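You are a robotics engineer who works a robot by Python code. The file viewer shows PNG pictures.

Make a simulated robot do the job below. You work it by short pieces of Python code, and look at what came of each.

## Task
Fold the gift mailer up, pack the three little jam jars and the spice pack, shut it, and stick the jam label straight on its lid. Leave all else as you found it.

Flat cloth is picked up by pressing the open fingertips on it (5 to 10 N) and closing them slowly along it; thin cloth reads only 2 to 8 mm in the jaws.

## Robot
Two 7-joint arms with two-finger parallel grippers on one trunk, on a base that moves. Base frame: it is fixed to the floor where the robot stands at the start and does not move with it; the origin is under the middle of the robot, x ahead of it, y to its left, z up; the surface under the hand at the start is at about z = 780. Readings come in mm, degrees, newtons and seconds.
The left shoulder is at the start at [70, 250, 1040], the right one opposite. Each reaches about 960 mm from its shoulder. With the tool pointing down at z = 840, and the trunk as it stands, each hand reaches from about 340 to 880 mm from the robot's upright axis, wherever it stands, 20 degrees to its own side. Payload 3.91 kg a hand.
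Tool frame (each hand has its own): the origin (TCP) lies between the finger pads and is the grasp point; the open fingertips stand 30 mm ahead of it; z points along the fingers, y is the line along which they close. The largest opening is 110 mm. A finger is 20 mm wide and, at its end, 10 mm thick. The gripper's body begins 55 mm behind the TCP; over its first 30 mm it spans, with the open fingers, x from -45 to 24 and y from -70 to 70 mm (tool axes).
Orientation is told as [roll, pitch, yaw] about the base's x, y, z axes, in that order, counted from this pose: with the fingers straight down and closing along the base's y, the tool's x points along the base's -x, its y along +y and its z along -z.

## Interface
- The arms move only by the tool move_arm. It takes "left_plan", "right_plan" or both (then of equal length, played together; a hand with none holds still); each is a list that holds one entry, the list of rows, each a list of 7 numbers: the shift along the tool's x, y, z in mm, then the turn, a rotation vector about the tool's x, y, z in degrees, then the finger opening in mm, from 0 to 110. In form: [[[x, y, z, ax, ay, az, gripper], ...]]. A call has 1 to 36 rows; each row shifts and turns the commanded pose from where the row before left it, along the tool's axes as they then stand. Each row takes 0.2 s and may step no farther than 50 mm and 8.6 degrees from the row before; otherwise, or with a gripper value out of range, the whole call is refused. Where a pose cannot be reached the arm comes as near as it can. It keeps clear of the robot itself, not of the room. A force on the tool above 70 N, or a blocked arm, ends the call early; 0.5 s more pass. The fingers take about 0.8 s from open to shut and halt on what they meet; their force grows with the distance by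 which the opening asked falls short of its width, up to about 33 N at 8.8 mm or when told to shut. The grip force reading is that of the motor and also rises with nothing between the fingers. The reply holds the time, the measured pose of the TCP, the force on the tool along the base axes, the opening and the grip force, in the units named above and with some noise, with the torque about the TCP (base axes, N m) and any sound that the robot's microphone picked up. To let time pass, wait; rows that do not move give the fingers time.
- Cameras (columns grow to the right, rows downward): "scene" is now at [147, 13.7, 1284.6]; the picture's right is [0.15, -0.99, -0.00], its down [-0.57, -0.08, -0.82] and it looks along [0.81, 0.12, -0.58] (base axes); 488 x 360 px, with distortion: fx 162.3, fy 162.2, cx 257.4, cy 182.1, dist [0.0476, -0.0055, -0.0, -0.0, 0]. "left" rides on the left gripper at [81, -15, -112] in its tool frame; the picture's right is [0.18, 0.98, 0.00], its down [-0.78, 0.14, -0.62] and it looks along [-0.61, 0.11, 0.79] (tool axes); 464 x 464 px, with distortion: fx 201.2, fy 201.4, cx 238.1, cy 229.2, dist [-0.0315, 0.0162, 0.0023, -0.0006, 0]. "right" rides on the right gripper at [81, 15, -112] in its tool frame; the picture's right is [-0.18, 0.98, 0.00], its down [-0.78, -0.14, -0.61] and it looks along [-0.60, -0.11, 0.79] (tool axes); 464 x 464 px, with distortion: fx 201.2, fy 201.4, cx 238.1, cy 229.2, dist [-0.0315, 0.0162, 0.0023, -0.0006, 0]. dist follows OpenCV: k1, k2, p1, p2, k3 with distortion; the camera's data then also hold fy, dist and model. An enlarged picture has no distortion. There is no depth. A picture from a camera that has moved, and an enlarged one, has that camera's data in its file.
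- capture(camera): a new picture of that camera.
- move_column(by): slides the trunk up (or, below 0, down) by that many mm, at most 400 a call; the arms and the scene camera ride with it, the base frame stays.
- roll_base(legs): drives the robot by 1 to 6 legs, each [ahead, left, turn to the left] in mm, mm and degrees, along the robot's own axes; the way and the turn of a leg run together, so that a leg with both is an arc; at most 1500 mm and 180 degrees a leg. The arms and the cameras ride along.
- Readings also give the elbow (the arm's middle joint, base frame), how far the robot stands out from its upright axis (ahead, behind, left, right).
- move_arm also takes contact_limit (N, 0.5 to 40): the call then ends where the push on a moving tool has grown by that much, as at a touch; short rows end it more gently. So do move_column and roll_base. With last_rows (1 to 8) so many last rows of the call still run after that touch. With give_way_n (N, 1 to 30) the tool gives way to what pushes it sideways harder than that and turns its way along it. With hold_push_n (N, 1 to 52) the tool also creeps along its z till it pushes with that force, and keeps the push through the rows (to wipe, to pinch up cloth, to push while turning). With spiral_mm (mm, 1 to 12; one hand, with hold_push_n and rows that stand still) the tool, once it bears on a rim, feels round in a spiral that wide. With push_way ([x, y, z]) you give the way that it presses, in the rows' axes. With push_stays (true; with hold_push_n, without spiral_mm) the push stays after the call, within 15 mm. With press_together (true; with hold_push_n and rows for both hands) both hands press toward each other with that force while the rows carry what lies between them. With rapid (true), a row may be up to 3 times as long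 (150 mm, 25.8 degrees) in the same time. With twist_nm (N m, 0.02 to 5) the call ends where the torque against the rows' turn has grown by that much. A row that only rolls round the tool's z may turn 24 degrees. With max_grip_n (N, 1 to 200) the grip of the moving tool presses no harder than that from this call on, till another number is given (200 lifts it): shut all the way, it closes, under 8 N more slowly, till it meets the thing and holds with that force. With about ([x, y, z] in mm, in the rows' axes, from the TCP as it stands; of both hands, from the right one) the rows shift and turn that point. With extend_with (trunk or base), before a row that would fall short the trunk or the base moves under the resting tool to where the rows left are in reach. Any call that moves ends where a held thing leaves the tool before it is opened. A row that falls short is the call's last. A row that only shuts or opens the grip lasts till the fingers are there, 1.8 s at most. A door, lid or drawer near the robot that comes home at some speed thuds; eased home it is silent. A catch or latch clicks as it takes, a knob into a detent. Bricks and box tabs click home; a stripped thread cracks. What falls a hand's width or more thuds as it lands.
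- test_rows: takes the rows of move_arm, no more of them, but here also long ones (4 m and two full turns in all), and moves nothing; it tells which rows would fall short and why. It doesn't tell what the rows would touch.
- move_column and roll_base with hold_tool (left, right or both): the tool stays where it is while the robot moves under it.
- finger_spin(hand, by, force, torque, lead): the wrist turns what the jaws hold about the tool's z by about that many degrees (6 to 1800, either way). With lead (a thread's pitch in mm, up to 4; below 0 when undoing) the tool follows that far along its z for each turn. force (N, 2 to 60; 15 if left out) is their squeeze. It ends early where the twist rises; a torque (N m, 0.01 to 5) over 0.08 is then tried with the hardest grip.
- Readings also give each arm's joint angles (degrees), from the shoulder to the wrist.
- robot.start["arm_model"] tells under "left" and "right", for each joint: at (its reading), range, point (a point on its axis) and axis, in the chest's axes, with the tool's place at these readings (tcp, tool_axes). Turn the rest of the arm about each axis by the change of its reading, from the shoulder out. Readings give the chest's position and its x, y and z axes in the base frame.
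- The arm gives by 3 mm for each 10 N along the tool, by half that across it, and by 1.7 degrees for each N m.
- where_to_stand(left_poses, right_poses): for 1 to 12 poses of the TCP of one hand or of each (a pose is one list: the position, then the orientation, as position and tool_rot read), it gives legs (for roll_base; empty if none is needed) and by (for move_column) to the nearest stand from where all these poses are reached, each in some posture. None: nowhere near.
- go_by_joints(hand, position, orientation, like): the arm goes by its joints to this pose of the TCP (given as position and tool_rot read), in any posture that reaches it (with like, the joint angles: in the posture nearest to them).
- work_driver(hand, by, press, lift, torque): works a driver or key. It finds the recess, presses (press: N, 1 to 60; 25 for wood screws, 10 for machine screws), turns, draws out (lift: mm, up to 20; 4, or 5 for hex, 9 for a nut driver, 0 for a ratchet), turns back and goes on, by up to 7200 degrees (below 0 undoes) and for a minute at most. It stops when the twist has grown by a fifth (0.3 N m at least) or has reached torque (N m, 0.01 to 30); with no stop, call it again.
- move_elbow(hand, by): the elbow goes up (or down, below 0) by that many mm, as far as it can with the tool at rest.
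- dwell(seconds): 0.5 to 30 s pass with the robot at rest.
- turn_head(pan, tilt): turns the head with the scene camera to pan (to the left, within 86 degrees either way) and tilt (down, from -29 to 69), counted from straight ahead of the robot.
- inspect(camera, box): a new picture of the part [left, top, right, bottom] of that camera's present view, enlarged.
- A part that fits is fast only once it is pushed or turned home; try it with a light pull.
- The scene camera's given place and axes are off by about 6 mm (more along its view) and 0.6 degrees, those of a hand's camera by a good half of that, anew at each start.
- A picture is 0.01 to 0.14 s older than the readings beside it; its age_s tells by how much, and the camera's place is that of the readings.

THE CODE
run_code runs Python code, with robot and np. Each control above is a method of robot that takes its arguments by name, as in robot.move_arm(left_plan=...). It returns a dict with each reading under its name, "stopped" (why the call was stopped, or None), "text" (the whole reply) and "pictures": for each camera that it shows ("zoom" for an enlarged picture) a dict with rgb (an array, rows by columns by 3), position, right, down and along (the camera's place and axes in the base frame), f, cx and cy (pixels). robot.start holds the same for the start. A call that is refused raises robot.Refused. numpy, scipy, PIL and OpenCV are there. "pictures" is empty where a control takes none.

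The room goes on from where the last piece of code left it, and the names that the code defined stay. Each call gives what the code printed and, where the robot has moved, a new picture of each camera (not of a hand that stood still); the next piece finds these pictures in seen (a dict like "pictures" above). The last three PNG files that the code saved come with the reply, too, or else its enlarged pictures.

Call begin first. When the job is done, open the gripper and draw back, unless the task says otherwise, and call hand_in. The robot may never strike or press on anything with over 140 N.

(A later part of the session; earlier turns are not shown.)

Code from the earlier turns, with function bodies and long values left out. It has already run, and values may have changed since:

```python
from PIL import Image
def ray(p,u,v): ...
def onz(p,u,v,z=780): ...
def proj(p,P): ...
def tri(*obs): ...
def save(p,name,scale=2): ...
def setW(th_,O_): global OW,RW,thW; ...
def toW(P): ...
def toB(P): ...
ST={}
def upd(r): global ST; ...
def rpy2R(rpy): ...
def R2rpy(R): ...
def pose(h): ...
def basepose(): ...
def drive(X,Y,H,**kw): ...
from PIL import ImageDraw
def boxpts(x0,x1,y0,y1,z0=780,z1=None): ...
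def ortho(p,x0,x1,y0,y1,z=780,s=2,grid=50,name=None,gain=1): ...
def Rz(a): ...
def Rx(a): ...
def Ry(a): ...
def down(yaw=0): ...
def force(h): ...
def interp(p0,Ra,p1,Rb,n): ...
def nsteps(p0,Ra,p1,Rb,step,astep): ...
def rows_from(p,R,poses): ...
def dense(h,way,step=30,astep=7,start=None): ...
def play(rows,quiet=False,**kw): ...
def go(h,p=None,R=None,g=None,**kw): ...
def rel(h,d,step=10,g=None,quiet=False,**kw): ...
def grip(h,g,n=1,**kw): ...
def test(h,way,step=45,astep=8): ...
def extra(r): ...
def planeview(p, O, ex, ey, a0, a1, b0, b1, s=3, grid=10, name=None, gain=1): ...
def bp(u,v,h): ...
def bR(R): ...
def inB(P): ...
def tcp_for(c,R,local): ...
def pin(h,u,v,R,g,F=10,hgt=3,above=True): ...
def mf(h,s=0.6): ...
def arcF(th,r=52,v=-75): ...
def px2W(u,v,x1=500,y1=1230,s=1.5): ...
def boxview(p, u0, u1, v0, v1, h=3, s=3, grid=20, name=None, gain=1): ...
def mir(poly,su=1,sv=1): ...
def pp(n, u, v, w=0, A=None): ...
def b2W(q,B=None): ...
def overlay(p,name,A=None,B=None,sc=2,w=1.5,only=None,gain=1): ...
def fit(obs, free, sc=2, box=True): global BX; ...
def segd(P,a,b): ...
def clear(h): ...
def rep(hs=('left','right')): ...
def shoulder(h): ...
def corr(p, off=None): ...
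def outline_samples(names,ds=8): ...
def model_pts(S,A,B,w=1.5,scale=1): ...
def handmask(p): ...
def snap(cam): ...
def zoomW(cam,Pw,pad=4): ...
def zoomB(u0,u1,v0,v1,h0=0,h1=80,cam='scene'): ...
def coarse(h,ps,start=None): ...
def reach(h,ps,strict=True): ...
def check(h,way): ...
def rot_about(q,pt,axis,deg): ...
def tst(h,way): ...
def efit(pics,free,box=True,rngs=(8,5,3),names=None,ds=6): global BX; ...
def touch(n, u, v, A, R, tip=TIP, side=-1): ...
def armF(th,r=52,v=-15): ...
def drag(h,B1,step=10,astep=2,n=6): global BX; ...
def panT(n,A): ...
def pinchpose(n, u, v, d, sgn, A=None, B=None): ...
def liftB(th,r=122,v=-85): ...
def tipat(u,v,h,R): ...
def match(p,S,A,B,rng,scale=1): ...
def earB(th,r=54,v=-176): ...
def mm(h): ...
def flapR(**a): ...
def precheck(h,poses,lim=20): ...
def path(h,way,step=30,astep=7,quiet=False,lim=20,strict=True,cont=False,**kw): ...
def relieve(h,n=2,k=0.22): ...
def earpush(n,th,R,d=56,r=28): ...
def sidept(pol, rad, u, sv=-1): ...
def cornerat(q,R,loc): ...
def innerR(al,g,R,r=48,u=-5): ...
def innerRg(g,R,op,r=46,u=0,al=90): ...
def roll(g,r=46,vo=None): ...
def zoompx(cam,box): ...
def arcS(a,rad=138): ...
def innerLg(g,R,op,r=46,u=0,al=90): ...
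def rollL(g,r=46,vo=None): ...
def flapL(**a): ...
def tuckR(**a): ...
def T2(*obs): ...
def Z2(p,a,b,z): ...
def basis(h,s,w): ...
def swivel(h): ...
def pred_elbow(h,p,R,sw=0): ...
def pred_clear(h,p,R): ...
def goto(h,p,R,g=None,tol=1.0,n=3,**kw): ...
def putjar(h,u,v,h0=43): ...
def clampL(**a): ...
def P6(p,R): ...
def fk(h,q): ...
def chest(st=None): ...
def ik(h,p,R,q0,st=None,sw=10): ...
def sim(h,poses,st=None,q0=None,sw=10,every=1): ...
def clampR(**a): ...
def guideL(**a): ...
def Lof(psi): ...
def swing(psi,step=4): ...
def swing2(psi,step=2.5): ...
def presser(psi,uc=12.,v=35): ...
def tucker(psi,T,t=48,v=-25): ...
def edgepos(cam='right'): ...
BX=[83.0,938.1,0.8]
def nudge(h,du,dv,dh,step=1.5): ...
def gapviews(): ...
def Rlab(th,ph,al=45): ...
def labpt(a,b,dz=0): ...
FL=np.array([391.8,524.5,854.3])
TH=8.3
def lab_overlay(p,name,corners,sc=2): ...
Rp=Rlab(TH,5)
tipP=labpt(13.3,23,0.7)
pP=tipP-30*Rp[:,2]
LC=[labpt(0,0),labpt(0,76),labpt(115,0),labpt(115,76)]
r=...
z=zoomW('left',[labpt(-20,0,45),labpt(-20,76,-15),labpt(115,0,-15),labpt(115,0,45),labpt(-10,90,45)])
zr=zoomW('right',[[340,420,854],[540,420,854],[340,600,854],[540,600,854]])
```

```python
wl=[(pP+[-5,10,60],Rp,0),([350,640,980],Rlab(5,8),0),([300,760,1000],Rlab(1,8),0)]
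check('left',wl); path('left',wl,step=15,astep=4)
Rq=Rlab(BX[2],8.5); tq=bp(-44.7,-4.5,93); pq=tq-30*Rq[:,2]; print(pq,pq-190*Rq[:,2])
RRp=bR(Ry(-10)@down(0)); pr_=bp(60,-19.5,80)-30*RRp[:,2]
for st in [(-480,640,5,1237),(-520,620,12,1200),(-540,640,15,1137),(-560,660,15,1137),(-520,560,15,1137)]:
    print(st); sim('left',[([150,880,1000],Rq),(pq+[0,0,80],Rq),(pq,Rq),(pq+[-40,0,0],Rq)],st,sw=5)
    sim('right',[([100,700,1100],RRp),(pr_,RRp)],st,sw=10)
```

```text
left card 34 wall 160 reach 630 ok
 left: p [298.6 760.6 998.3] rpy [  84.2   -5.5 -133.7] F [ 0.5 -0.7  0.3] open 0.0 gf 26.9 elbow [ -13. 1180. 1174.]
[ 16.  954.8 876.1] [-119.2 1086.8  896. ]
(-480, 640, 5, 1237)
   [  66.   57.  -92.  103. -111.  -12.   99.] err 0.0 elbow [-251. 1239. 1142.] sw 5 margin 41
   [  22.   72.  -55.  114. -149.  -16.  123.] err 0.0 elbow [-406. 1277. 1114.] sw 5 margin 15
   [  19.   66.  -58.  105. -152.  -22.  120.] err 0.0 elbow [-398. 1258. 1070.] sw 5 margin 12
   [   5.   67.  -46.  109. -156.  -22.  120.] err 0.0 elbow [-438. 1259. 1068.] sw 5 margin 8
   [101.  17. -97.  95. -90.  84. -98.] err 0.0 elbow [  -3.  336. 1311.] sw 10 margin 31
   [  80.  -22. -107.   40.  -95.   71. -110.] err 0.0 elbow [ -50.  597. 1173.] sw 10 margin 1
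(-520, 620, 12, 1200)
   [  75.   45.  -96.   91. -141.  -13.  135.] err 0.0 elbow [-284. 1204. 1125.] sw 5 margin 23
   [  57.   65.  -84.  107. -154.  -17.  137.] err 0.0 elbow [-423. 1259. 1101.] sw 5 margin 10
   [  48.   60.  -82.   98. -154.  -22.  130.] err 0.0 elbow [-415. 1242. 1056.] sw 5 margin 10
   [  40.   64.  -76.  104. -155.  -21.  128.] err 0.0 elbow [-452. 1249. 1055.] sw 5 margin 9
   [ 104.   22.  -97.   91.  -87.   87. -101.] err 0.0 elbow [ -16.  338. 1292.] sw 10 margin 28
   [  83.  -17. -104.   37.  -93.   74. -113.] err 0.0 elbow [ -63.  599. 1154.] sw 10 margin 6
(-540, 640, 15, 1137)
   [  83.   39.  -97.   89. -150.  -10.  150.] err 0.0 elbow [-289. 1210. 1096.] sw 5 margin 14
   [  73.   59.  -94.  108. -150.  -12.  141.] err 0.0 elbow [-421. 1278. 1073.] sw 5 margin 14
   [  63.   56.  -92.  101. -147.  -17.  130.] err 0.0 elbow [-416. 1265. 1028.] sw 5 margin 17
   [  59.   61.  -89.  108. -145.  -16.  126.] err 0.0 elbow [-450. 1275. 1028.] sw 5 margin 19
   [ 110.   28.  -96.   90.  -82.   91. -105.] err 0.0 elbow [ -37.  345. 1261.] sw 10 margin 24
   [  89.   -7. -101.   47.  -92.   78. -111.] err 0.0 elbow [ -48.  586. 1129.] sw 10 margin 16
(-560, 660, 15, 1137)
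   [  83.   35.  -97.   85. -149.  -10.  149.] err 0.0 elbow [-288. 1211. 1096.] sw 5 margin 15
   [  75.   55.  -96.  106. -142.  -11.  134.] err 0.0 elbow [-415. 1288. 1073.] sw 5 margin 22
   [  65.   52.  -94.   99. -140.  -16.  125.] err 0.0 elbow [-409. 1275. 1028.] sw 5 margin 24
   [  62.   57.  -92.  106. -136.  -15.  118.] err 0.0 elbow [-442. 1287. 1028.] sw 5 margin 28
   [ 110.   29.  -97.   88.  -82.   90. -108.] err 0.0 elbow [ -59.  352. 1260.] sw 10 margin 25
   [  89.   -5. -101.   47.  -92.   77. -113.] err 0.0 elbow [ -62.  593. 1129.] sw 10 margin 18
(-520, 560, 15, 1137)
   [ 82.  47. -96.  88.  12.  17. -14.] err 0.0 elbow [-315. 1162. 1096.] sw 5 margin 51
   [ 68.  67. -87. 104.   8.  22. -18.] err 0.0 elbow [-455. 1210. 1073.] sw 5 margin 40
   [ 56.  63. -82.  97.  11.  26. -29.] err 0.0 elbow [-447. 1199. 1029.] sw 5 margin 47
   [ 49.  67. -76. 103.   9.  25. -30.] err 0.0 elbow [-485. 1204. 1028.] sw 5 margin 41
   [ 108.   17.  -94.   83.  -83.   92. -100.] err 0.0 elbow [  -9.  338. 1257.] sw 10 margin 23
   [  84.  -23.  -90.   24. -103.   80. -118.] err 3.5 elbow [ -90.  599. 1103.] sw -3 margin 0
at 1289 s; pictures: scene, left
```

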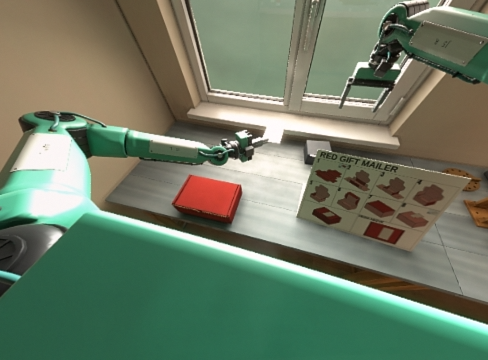

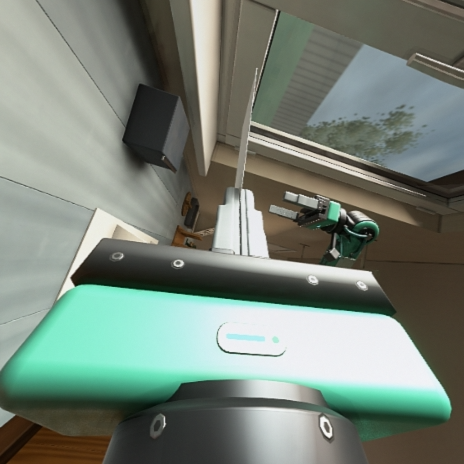

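```python
st=(-510,640,14,1187)
for sw in (-15,5,30):
    sim('left',[([65,932,950],Rlab(15,8)),(pq+[0,0,60],Rq),(pq,Rq),(pq+[-40,0,0],Rq)],st,sw=sw); print()
sim('right',[([100,700,1100],RRp),(pr_,RRp)],st,sw=10)
go('right',[400,440,1220],down(0),40,quiet=True)
drive(-510,640,14); rep()
r=upd(robot.move_column(by=-50)); rep(); print(ST['left_joint angles'],swivel('left'))
```

```text
[ 42.  52. -63. 109.  -9.  -8. -15.] err 0.0 elbow [-402. 1238.  998.] sw -15 margin 35
   [ 32.  56. -52. 108. -39.  16.  12.] err 0.0 elbow [-452. 1246.  993.] sw -15 margin 36
   [ 28.  53. -53. 102. -27.  18.  -6.] err 0.0 elbow [-453. 1231.  968.] sw -15 margin 42
   [ 19.  55. -47. 107. -30.  18.  -5.] err 0.0 elbow [-492. 1234.  966.] sw -15 margin 37

   [ 67.  54. -96. 109. -61. -19.  48.] err 0.0 elbow [-359. 1260. 1090.] sw 5 margin 35
   [  60.   61.  -89.  108. -145.  -15.  127.] err 0.0 elbow [-411. 1276. 1083.] sw 5 margin 19
   [  53.   58.  -87.  102. -146.  -20.  124.] err 0.0 elbow [-406. 1263. 1050.] sw 5 margin 18
   [  46.   62.  -82.  107. -147.  -19.  121.] err 0.0 elbow [-442. 1271. 1049.] sw 5 margin 17

   [  95.   46. -133.  109.  -65.  -38.   68.] err 0.0 elbow [-293. 1240. 1201.] sw 30 margin 14
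   [  94.   54. -134.  108. -104.  -33.   98.] err 0.0 elbow [-342. 1266. 1192.] sw 30 margin 13
   [  84.   52. -129.  102. -108.  -36.   97.] err 0.0 elbow [-331. 1259. 1147.] sw 30 margin 18
   [  83.   56. -130.  107. -108.  -36.   93.] err 0.0 elbow [-360. 1271. 1147.] sw 30 margin 17

   [106.  28. -97.  97. -85.  88. -99.] err 0.0 elbow [  -5.  336. 1288.] sw 10 margin 27
   [  86.   -8. -103.   51.  -95.   75. -106.] err 0.0 elbow [ -21.  580. 1155.] sw 10 margin 15
drive None [-505.8  641.7   13.4] [786.0, 290.0, 643.0, 466.0]
 left: p [ 68.6 930.3 998.1] rpy [  84.3   -5.8 -119.9] F [0.4 0.5 0.5] open 0.0 gf 27.0 elbow [-335. 1265. 1173.]
 right: p [ 243.8  645.1 1219.3] rpy [ 0.  -0.2 14. ] F [-0.5  0.2 -0.2] open 41.7 gf 0.1 elbow [  -0.  368. 1360.]
 left: p [ 67.3 931.2 947.7] rpy [  84.4   -5.9 -119.9] F [ 0.5 -0.3 -0.1] open 0.0 gf 26.8 elbow [-337. 1263. 1125.]
 right: p [ 243.8  644.7 1170.8] rpy [-0.1 -0.1 14. ] F [-0.7  0.6  0.6] open 41.5 gf 0.0 elbow [  -6.  369. 1312.]
[77.1, 54.0, -108.6, 110.7, -62.9, -25.3, 54.5] 10.78943981359334
at 1295 s; pictures: scene, right, left
```

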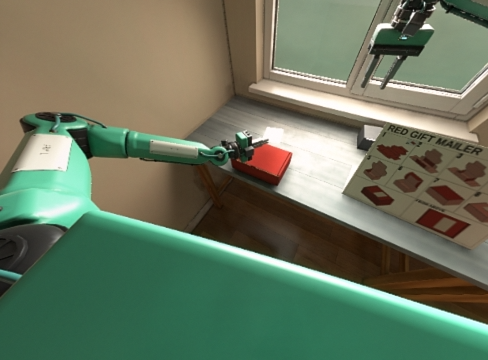

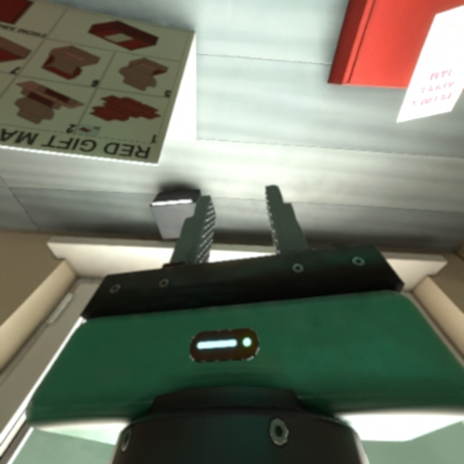

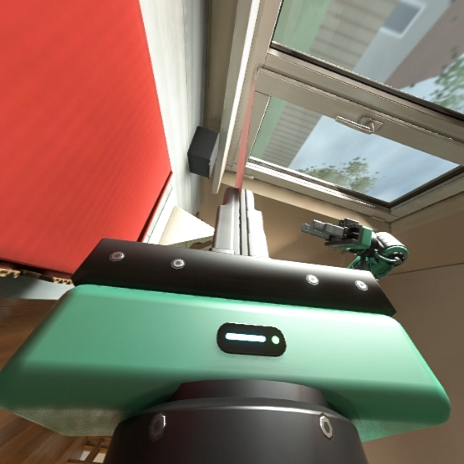

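```python
r=upd(robot.move_elbow(hand='left',by=70)); print(r['stopped'],swivel('left'),clear('left'),ST['left_joint angles'])
check('left',[(pq+[0,0,65],Rq,0),(pq,Rq,0)])
goto('left',pq+[0,0,65],Rq,0,step=10,astep=3); print(ST['left_joint angles'],swivel('left'))
RV=Rz(10)@down(0)
wr=[([150,760,1150],RV,100),([105,880,1060],RV,100)]
check('right',wr); path('right',wr)
pr=snap('right'); save(pr,'a.png')
zr=zoomW('right',[bp(u,v,78) for u in(-90,90) for v in(-130,130)]); ortho(zr,-20,190,800,1080,z=858.5,s=3.4,grid=50,name='b.png')
```

```text
None 27.96791290921522 (383, 100) [94.1, 47.0, -132.4, 110.3, -64.8, -38.3, 66.5]
left card 357 wall 63 reach 513 ok
 left: p [ 15.9 954.4 942.5] rpy [  84.2   -6.2 -133.7] F [-0.4 -0.2 -0.3] open 0.0 gf 27.2 elbow [-361. 1281. 1171.]
  !!! clearance card/wall left (430, 61)
[88.5, 58.7, -124.8, 110.4, -108.1, -27.4, 98.4] 17.402854539469622
right card 116 wall 480 reach 679 ok
 right: p [ 105.1  880.5 1061. ] rpy [ 0.  -0.1 10.1] F [ 0.5 -0.2  0. ] open 99.5 gf 0.0 elbow [  -4.  523. 1268.]
at 1306 s; pictures: scene, right, left, a.png, b.png
```

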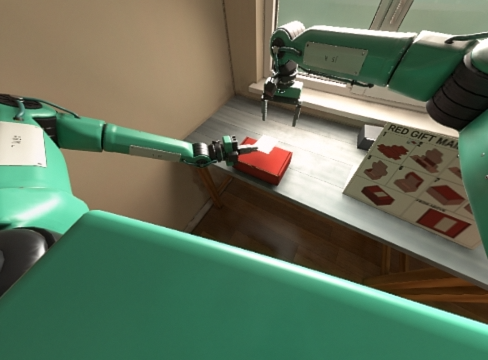

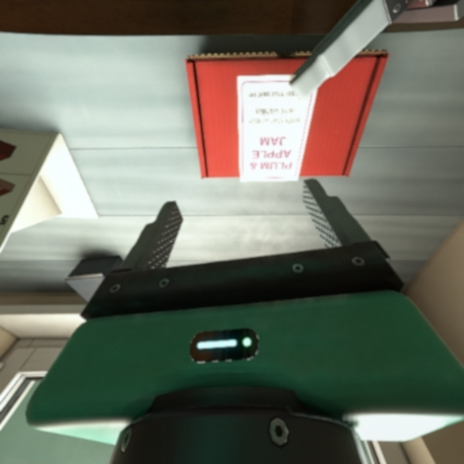

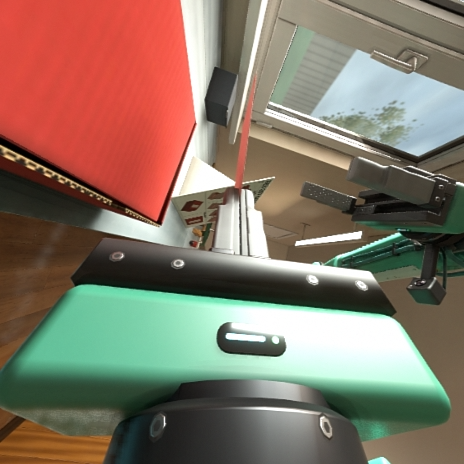

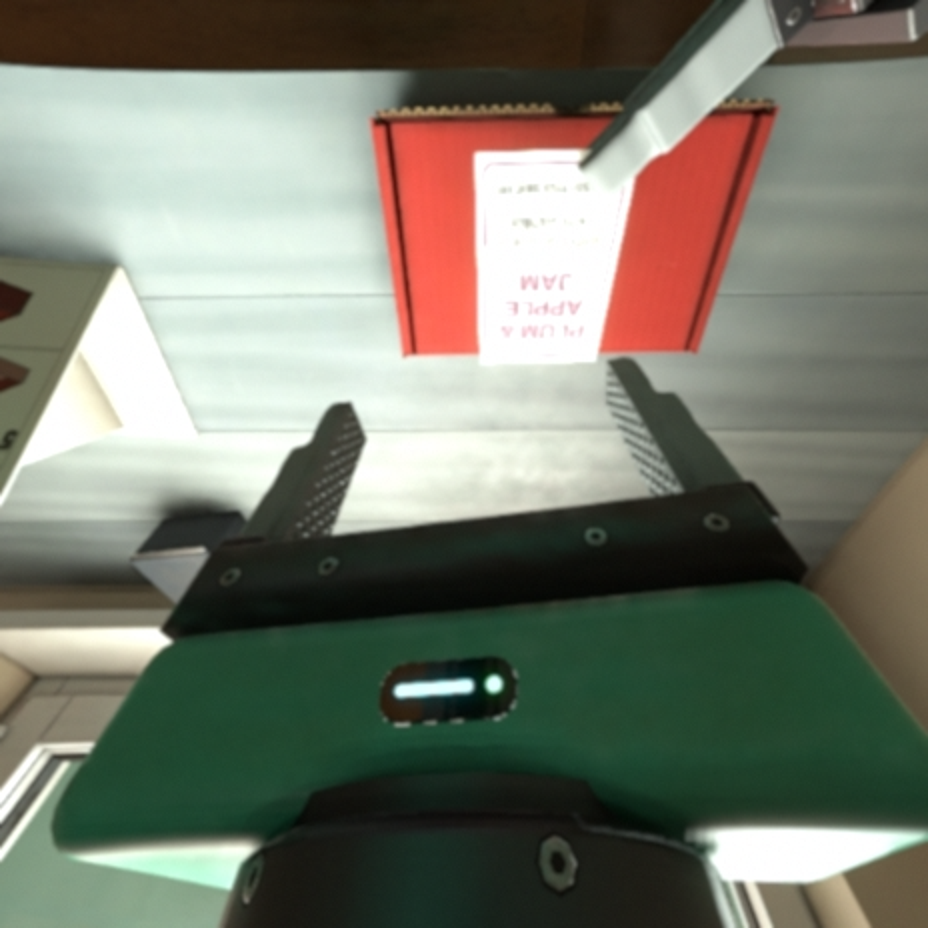

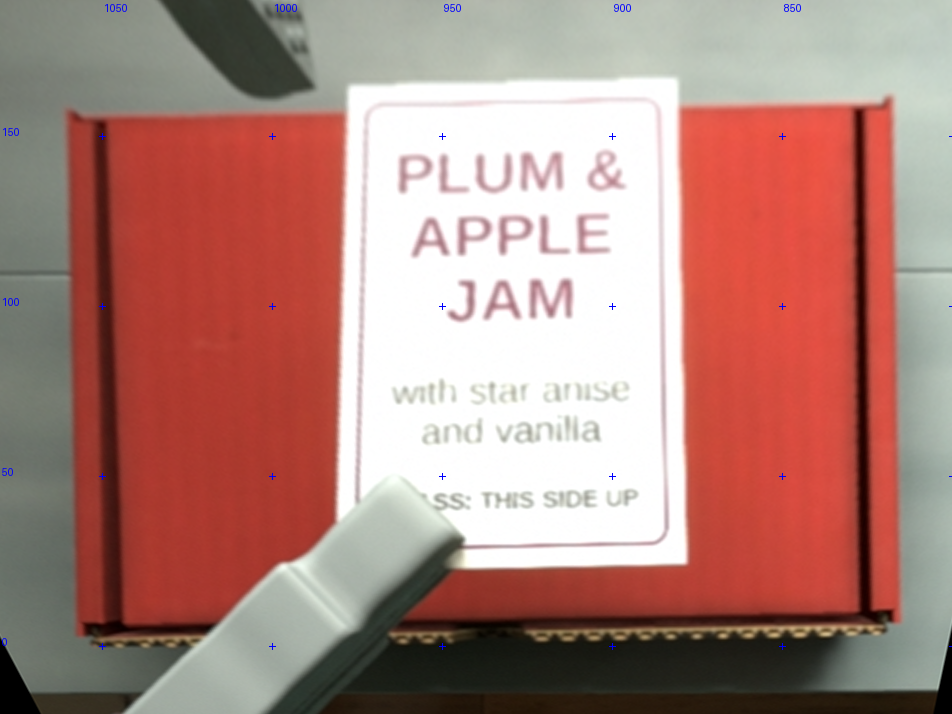

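```python
BX=[82.4,937.4,1.0]
def o2W(px,py,x1=190,y1=1080,s=3.4,z=858.5): return np.array([x1-py/s,y1-px/s,z])
def onplane(pic,P,p0,n):
    c=toW(pic['position']); d=P-c; return c+d*((p0-c)@n)/(d@n)
pL,RL=pose('left')
Cs=[onplane(zr,o2W(*q),pL,RL[:,1]) for q in [(348,86),(678,78),(687,563)]]
print([inB(c).round(1) for c in Cs], np.linalg.norm(Cs[0]-Cs[1]),np.linalg.norm(Cs[2]-Cs[1]))
ea=Cs[1]-Cs[2]; ea/=np.linalg.norm(ea); eb=Cs[0]-Cs[1]; eb/=np.linalg.norm(eb)
print('heading',np.degrees(np.arctan2(ea[1],ea[0])),np.degrees(np.arctan2(-eb[0],eb[1])),'pitch',np.degrees(np.arcsin(-ea[2])),'roll',np.degrees(np.arcsin(eb[2])))
# label in tool frame
en=RL[:,1]; ea2=ea+np.cross(eb,en); ea2/=np.linalg.norm(ea2); RLAB=RL.T@np.stack([ea2,np.cross(en,ea2),en],1); CLAB=RL.T@((Cs[0]+Cs[2])/2-pL)
def handfor(ph,hfar,du=0,dv=0):
    Rl=Rz(BX[2])@Ry(ph); R=Rl@RLAB.T
    far=bp(57.5+du,-20+dv,hfar); c=far-57.5*Rl[:,0]; return c-R@CLAB,R
p,R=handfor(8.5,78); print(p-pq,R2rpy(R)-R2rpy(Rq))
for nm,loc in dict(tipL=[10,-10,30],tipR=[-10,-10,30],step=[-10,-13,0],wall=[-10,-14,-15],bodyL=[24,-20,-55],bodyLow=[24,-57,-55],cam=[81,-15,-112]).items(): print(nm,inB(p+R@np.array(loc,float)).round(1))
```

```text
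[array([ 51.8,  18.8, 145.1]), array([ 52.1, -57.6, 145.5]), array([-60.2, -57.5, 162.2])] 76.38853521653716 113.57235114185957
heading 0.9662256811977754 1.2629733710342619 pitch 8.476690013231373 roll -0.267273728080583
[ 4.9 -1.3 -0.4] [ 0.  -0.  -0.1]
tipL [-34.8   3.   81.7]
tipR [-48.8 -11.1  83.8]
step [-70.2  10.2  83.9]
wall [-80.8  20.8  84.5]
bodyL [-85.8  73.1  79.2]
bodyLow [-91.2  73.1  42.6]
cam [-84.9 153.7  84.1]
at 1306 s; pictures: none, as the robot has not moved
```

```python
p,R=handfor(8.5,100); goto('left',p,R,0,step=8,tol=0.8)
p,R=handfor(8.5,86); goto('left',p,R,0,step=3,tol=0.6,n=4); print(ST['left_joint angles'],mf('left'),pose('left')[0]-p)
zr=zoomW('right',[bp(u,v,78) for u in(-90,90) for v in(-130,130)]); ortho(zr,-20,190,800,1080,z=858.5,s=3.4,grid=50,name='b.png')
pl=snap('left'); save(np.rot90(pl['rgb'],1),'a.png')
```

```text
left: p [ 21.7 953.8 896.8] rpy [  84.4   -6.  -133.7] F [ 0.3 -0.8 -0.9] open 0.0 gf 26.6 elbow [-343. 1268. 1148.]
 left: p [ 19.2 953.9 884.3] rpy [  83.9   -6.  -133.7] F [ 0.1 -0.  -0.2] open 0.0 gf 26.3 elbow [-340. 1269. 1140.]
[82.0, 54.8, -124.6, 104.3, -109.2, -32.1, 96.9] [-0.3  0.  -0.2] [-1.5  0.6  0.4]
at 1316 s; pictures: scene, left, b.png, a.png
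```

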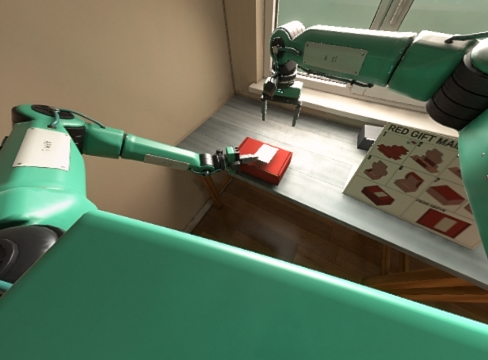

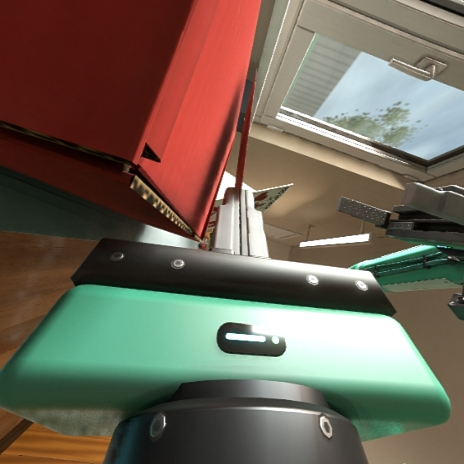

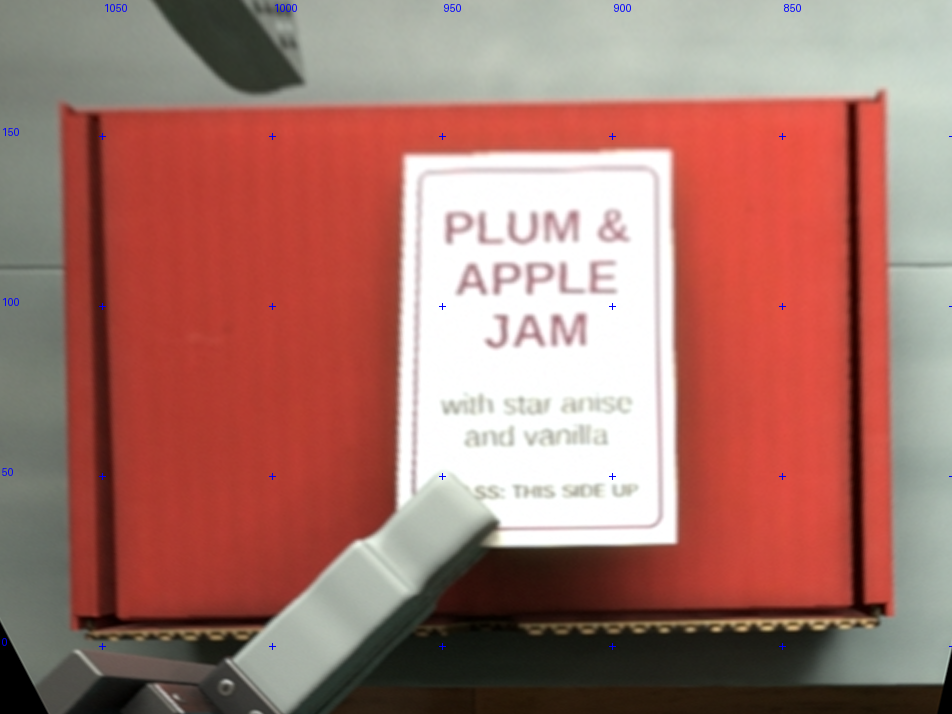

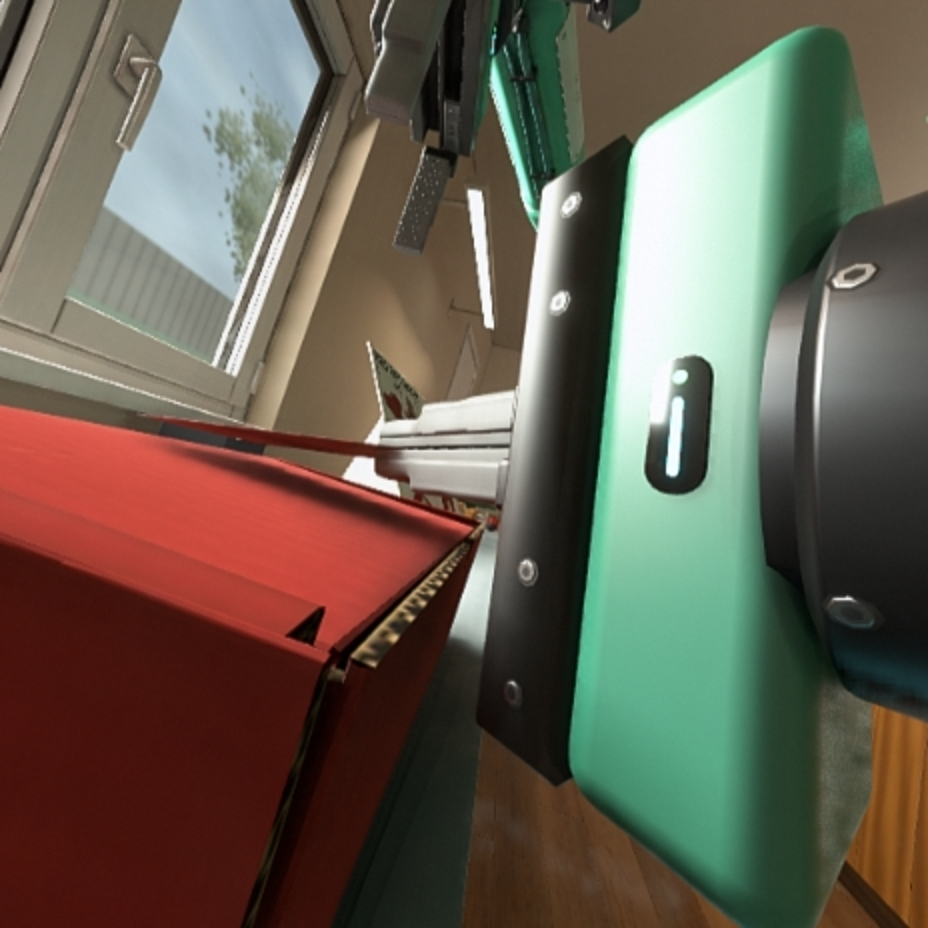

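```python
def boxfrom(BL,BR,FL_,FR):
    P=[o2W(*q) for q in (BL,BR,FL_,FR)]; c=np.mean(P,0); a=(P[0]+P[1]-P[2]-P[3]); b=(P[0]+P[2]-P[1]-P[3])
    th=(np.degrees(np.arctan2(a[1],a[0]))*155+np.degrees(np.arctan2(-b[0],b[1]))*242)/397; return [c[0],c[1],th]
B2=boxfrom((62,103),(886,90),(72,629),(894,614)); print(B2)
pL,RL=pose('left')
Cs=[onplane(zr,o2W(*q),pL,RL[:,1]) for q in [(404,155),(671,149),(677,543)]]
q=[Rz(B2[2]).T@(c-np.array([B2[0],B2[1],780])) for c in Cs]; print([x.round(1) for x in q])
print('angle',np.degrees(np.arctan2(q[1][1]-q[2][1],q[1][0]-q[2][0])),np.degrees(np.arctan2(q[1][0]-q[0][0],q[0][1]-q[1][1])))
du=57.5-(q[0][0]+q[1][0])/2; dv=-20-(q[0][1]+q[2][1])/2; print(du,dv)
r=rel('left',Rz(BX[2])@np.array([du,dv,-3]),step=2,quiet=True); print(inB(pose('left')[0]))
r=rel('left',[0,0,-9],step=1,contact_limit=1.2); print(inB(pose('left')[0]),mf('left'),ST['left_moment'])
pl=snap('left'); save(np.rot90(pl['rgb'],1),'a.png')
zr=zoomW('right',[bp(u,v,78) for u in(-90,90) for v in(-130,130)]); ortho(zr,-20,190,800,1080,z=858.5,s=3.4,grid=50,name='b.png')
```

```text
[np.float64(84.41176470588235), np.float64(939.2647058823529), np.float64(0.9775110291262136)]
[array([57.3, 19.1, 86.1]), array([ 57.5, -57.6,  86.7]), array([-55.9, -57.2, 103.5])]
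angle -0.19059552781663716 0.13083933469638234
0.10077581802731572 -0.9269190325416119
[-61.9  17.1 100.9]
  >> stopped in row 7 (left hand): the force on the tool changed by as much as was asked; the commanded pose now lies on the row's line, as far along as the tool got
  STOP: stopped in row 7 (left hand): the force on the tool changed by as much as was asked; the commanded pose now lies on the row's line, as far along as the tool got
 left: p [ 21.2 951.9 874.8] rpy [  84.6   -6.1 -134.4] F [ 0.6 -0.6  1. ] open 0.0 gf 27.3 elbow [-333. 1265. 1133.]
[-60.9  15.6  94.8] [ 0.2 -0.2  0.6] [-0.01, -0.03, -0.01]
at 1320 s; pictures: scene, left, a.png, b.png
```

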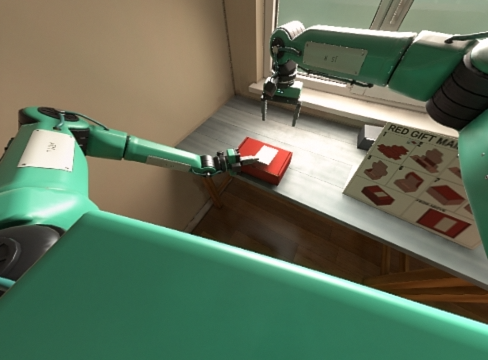

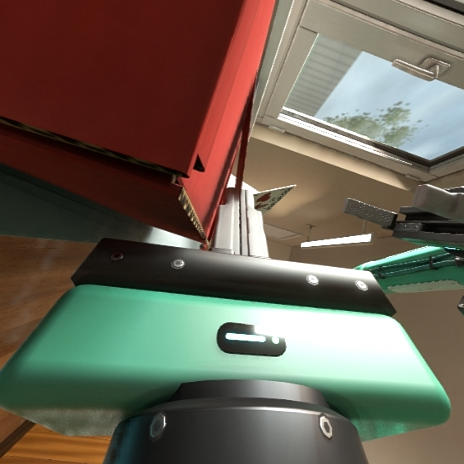

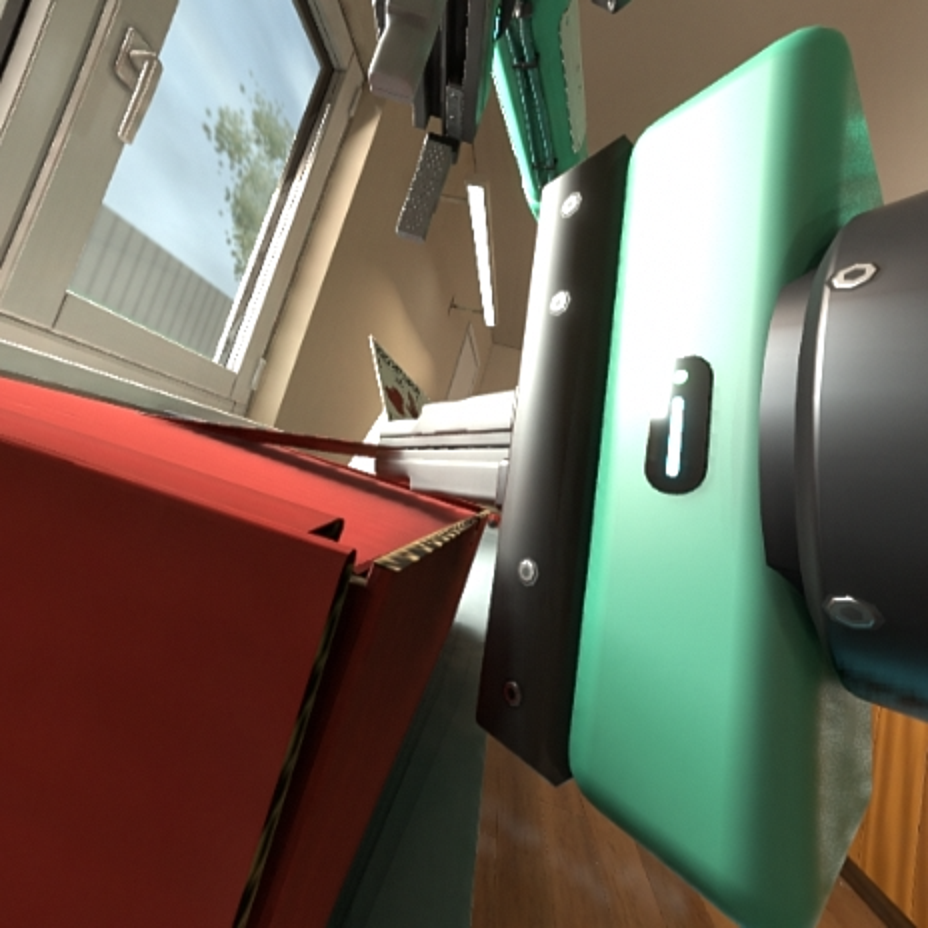

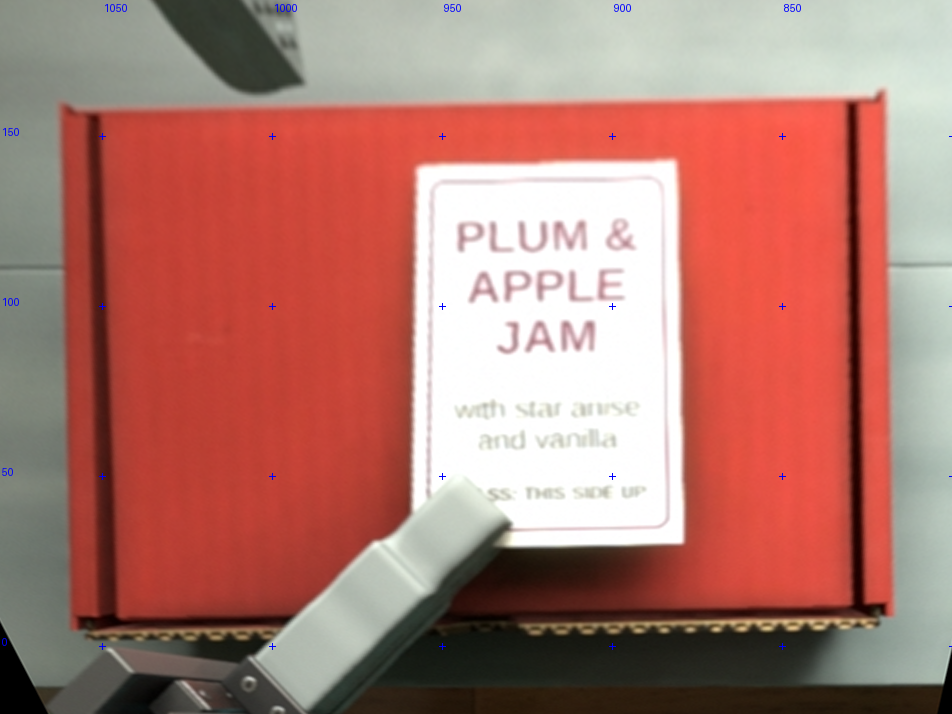

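```python
Rpin=Ry(-10)@down(0)
tip=bp(59,-21,80.5); pR=tip-30*bR(Rpin)[:,2]
check('right',[(pR+[0,0,80],bR(Rpin),40),(pR,bR(Rpin),40)])
path('right',[(pR+[0,0,70],bR(Rpin),40)],step=15,quiet=True)
goto('right',pR+[0,0,10],bR(Rpin),40)
z=zoomW('right',[bp(u,v,78) for u in(10,90) for v in(-80,40)]); save(np.rot90(z['rgb'],2),'b.png')
pl=snap('left'); save(np.rot90(pl['rgb'],1),'a.png')
```

```text
right card 194 wall 443 reach 705 ok
 right: p [136.8 917.9 902.2] rpy [  0.2 -10.3   1.2] F [-0.4  0.3  0.6] open 39.7 gf 0.0 elbow [ -15.  573. 1185.]
at 1328 s; pictures: scene, right, b.png, a.png
```

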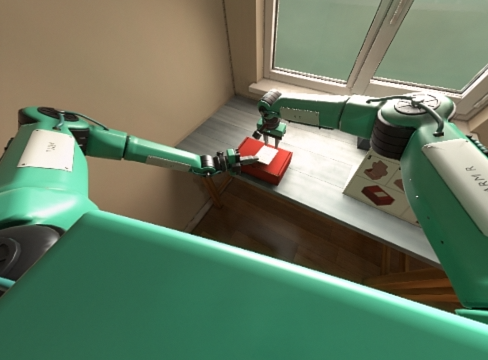

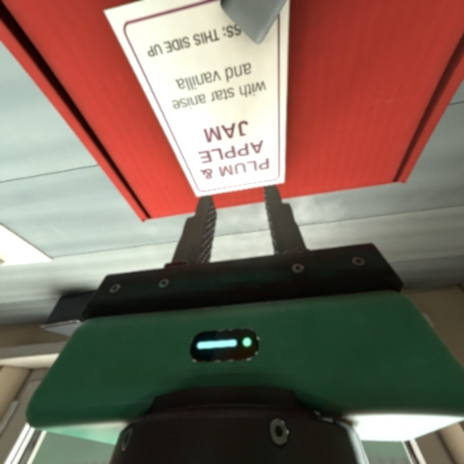

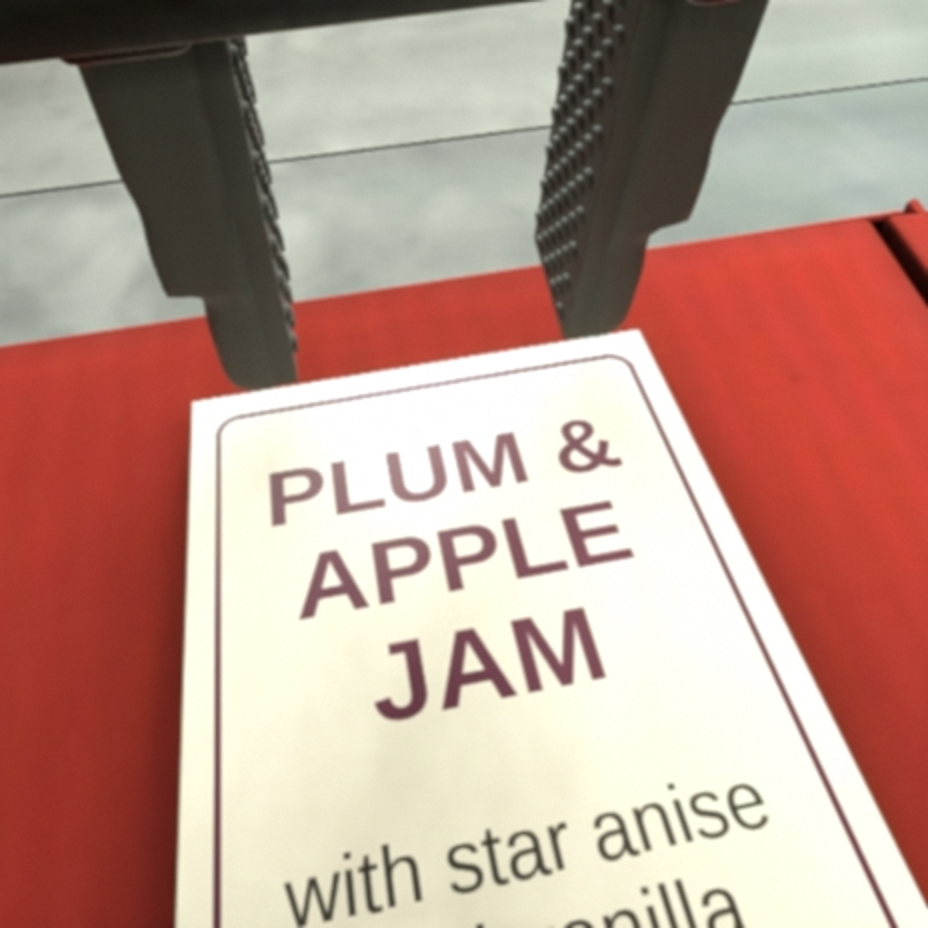

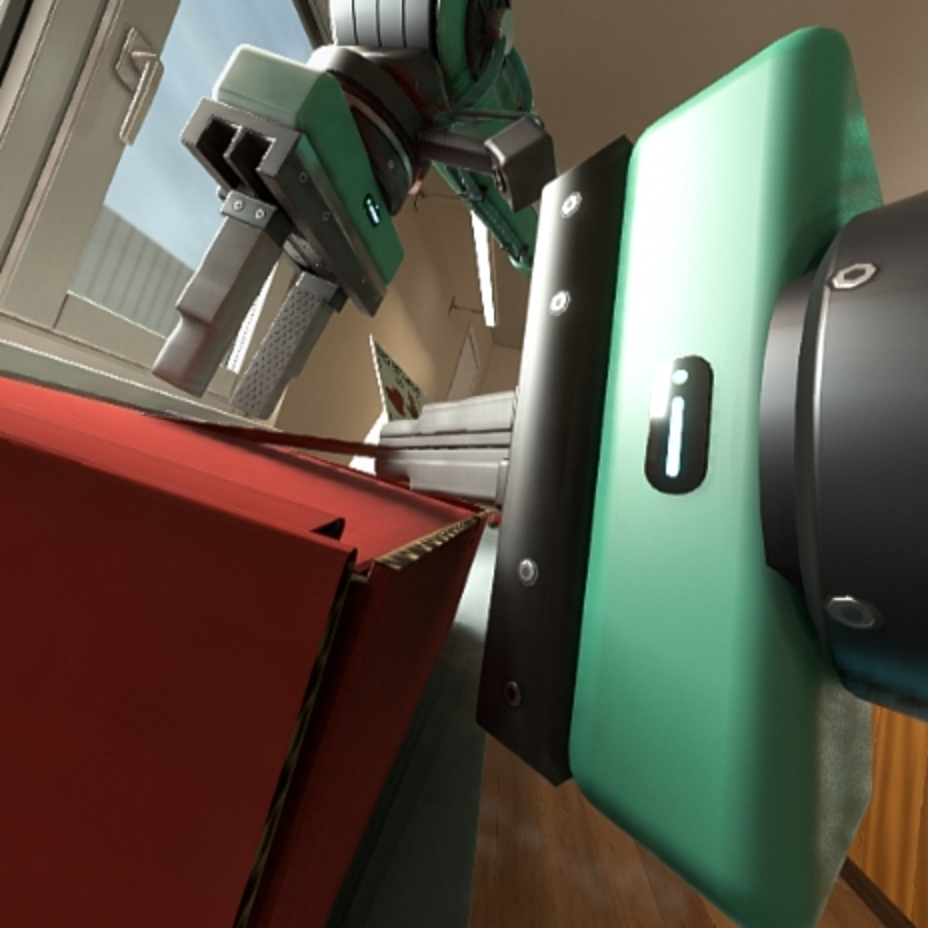

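```python
r=rel('right',[-3,0,-5],step=3,quiet=True)
r=rel('right',[0,0,-14],step=1.5,contact_limit=2,quiet=True); print(inB(pose('right')[0]+30*pose('right')[1][:,2]))
Rr=pose('right')[1]
grip('right',40,n=6,hold_push_n=5,push_stays=True,push_way=[float(x) for x in Rr.T@np.array([0,0,-1.])])
print('FR',mf('right'),'FL',mf('left'),ST['left_moment'])
pr=snap('right'); save(np.rot90(pr['rgb'],2),'b.png')
pl=snap('left'); save(np.rot90(pl['rgb'],1),'a.png')
```

```text
>> stopped in row 7 (right hand): the force on the tool changed by as much as was asked; the commanded pose now lies on the row's line, as far along as the tool got
  STOP: stopped in row 7 (right hand): the force on the tool changed by as much as was asked; the commanded pose now lies on the row's line, as far along as the tool got
[ 54.7 -22.1  82. ]
 right: p [132.  916.3 891.2] rpy [ -0.  -10.6   1.3] F [ 0.6 -0.3  5.5] open 39.8 gf 0.3 elbow [ -12.  571. 1180.]
FR [ 1.7 -0.6  4.2] FL [-0.4  0.3 -0.1] [-0.06, -0.07, 0.03]
at 1333 s; pictures: scene, right, b.png, a.png
```

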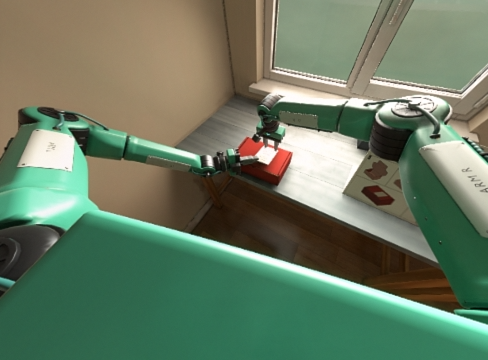

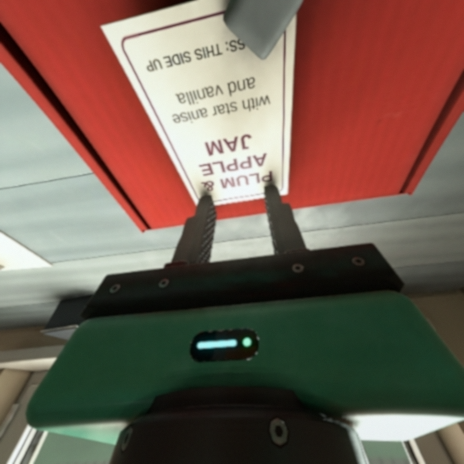

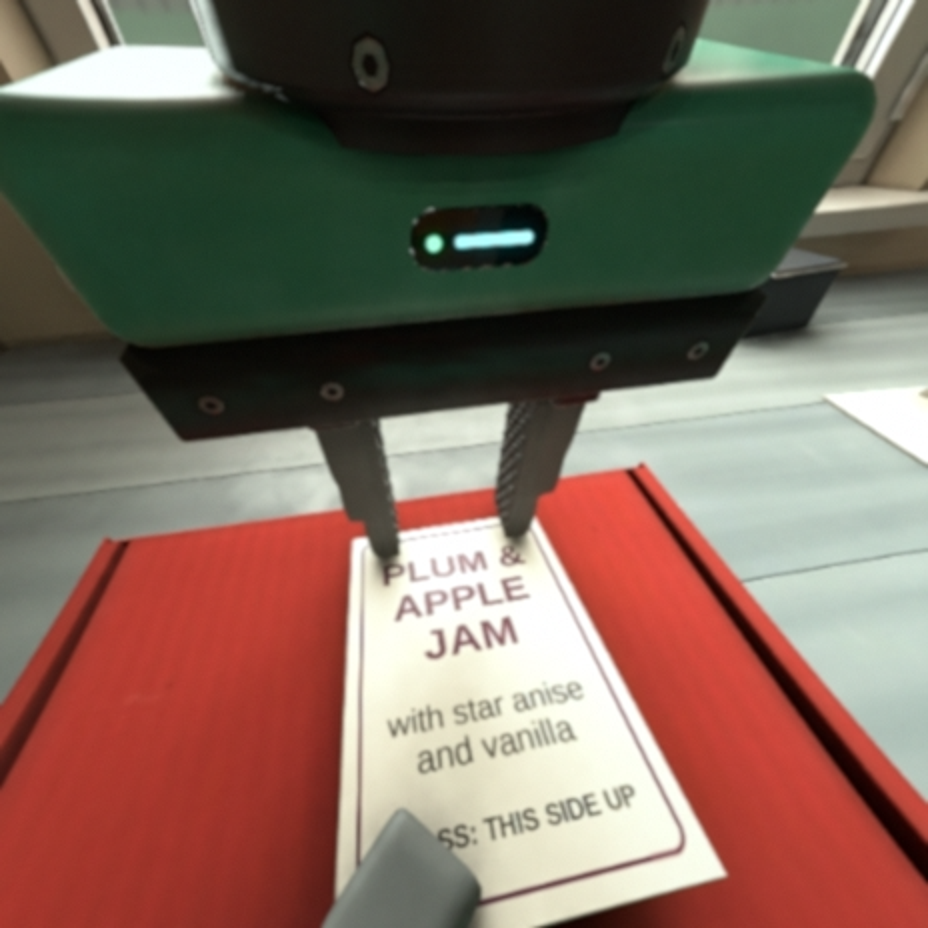

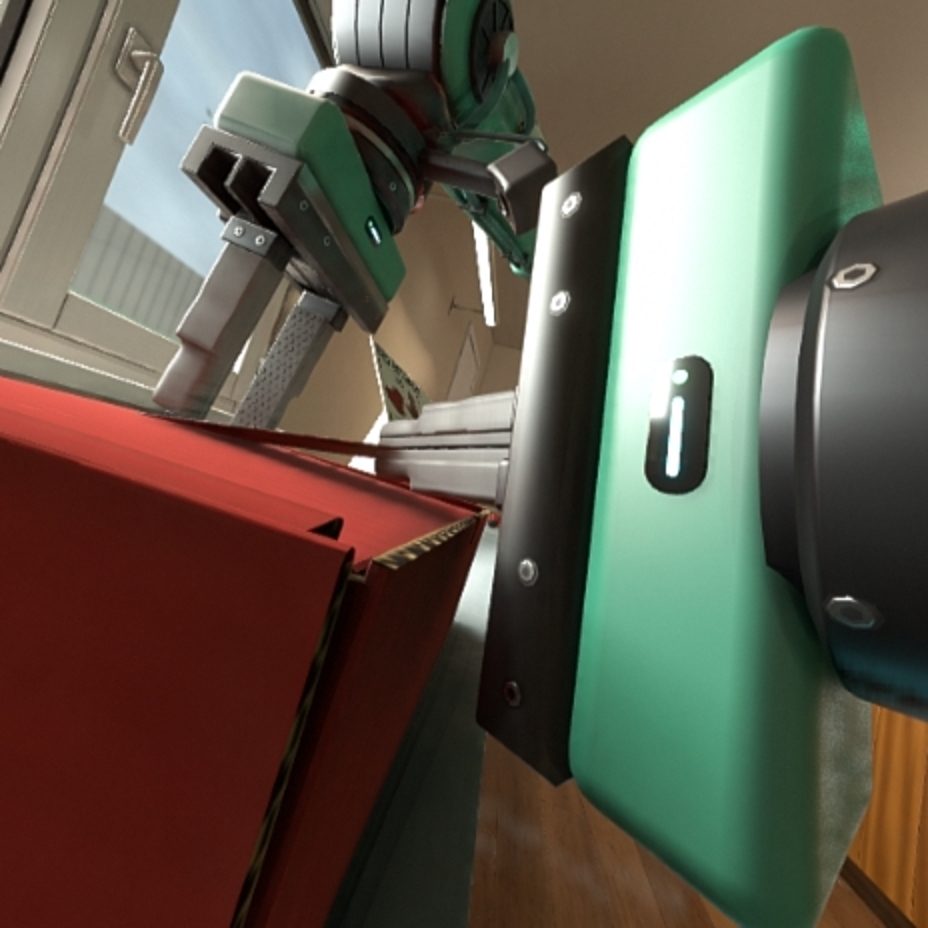

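```python
grip('left',5,n=3); print('FR',mf('right'),'FL',mf('left'))
pr=snap('right'); save(np.rot90(pr['rgb'],2),'c.png')
r=rel('left',Rz(BX[2])@np.array([-12,0,0]),step=1.5,quiet=True); print('FR',mf('right'),'FL',mf('left'))
pr=snap('right'); save(np.rot90(pr['rgb'],2),'b.png')
pl=snap('left'); save(np.rot90(pl['rgb'],1),'a.png')
```

```text
left: p [ 19.9 953.7 874. ] rpy [  84.    -6.  -133.8] F [ 0.   1.3 -0.6] open 4.0 gf 0.5 elbow [-340. 1265. 1135.]
FR [-0.6 -0.2  5.2] FL [-0.3  0.1 -0.5]
FR [ 0.  -0.1  5.1] FL [ 0.2  0.4 -0.7]
at 1338 s; pictures: scene, left, c.png, b.png, a.png
```

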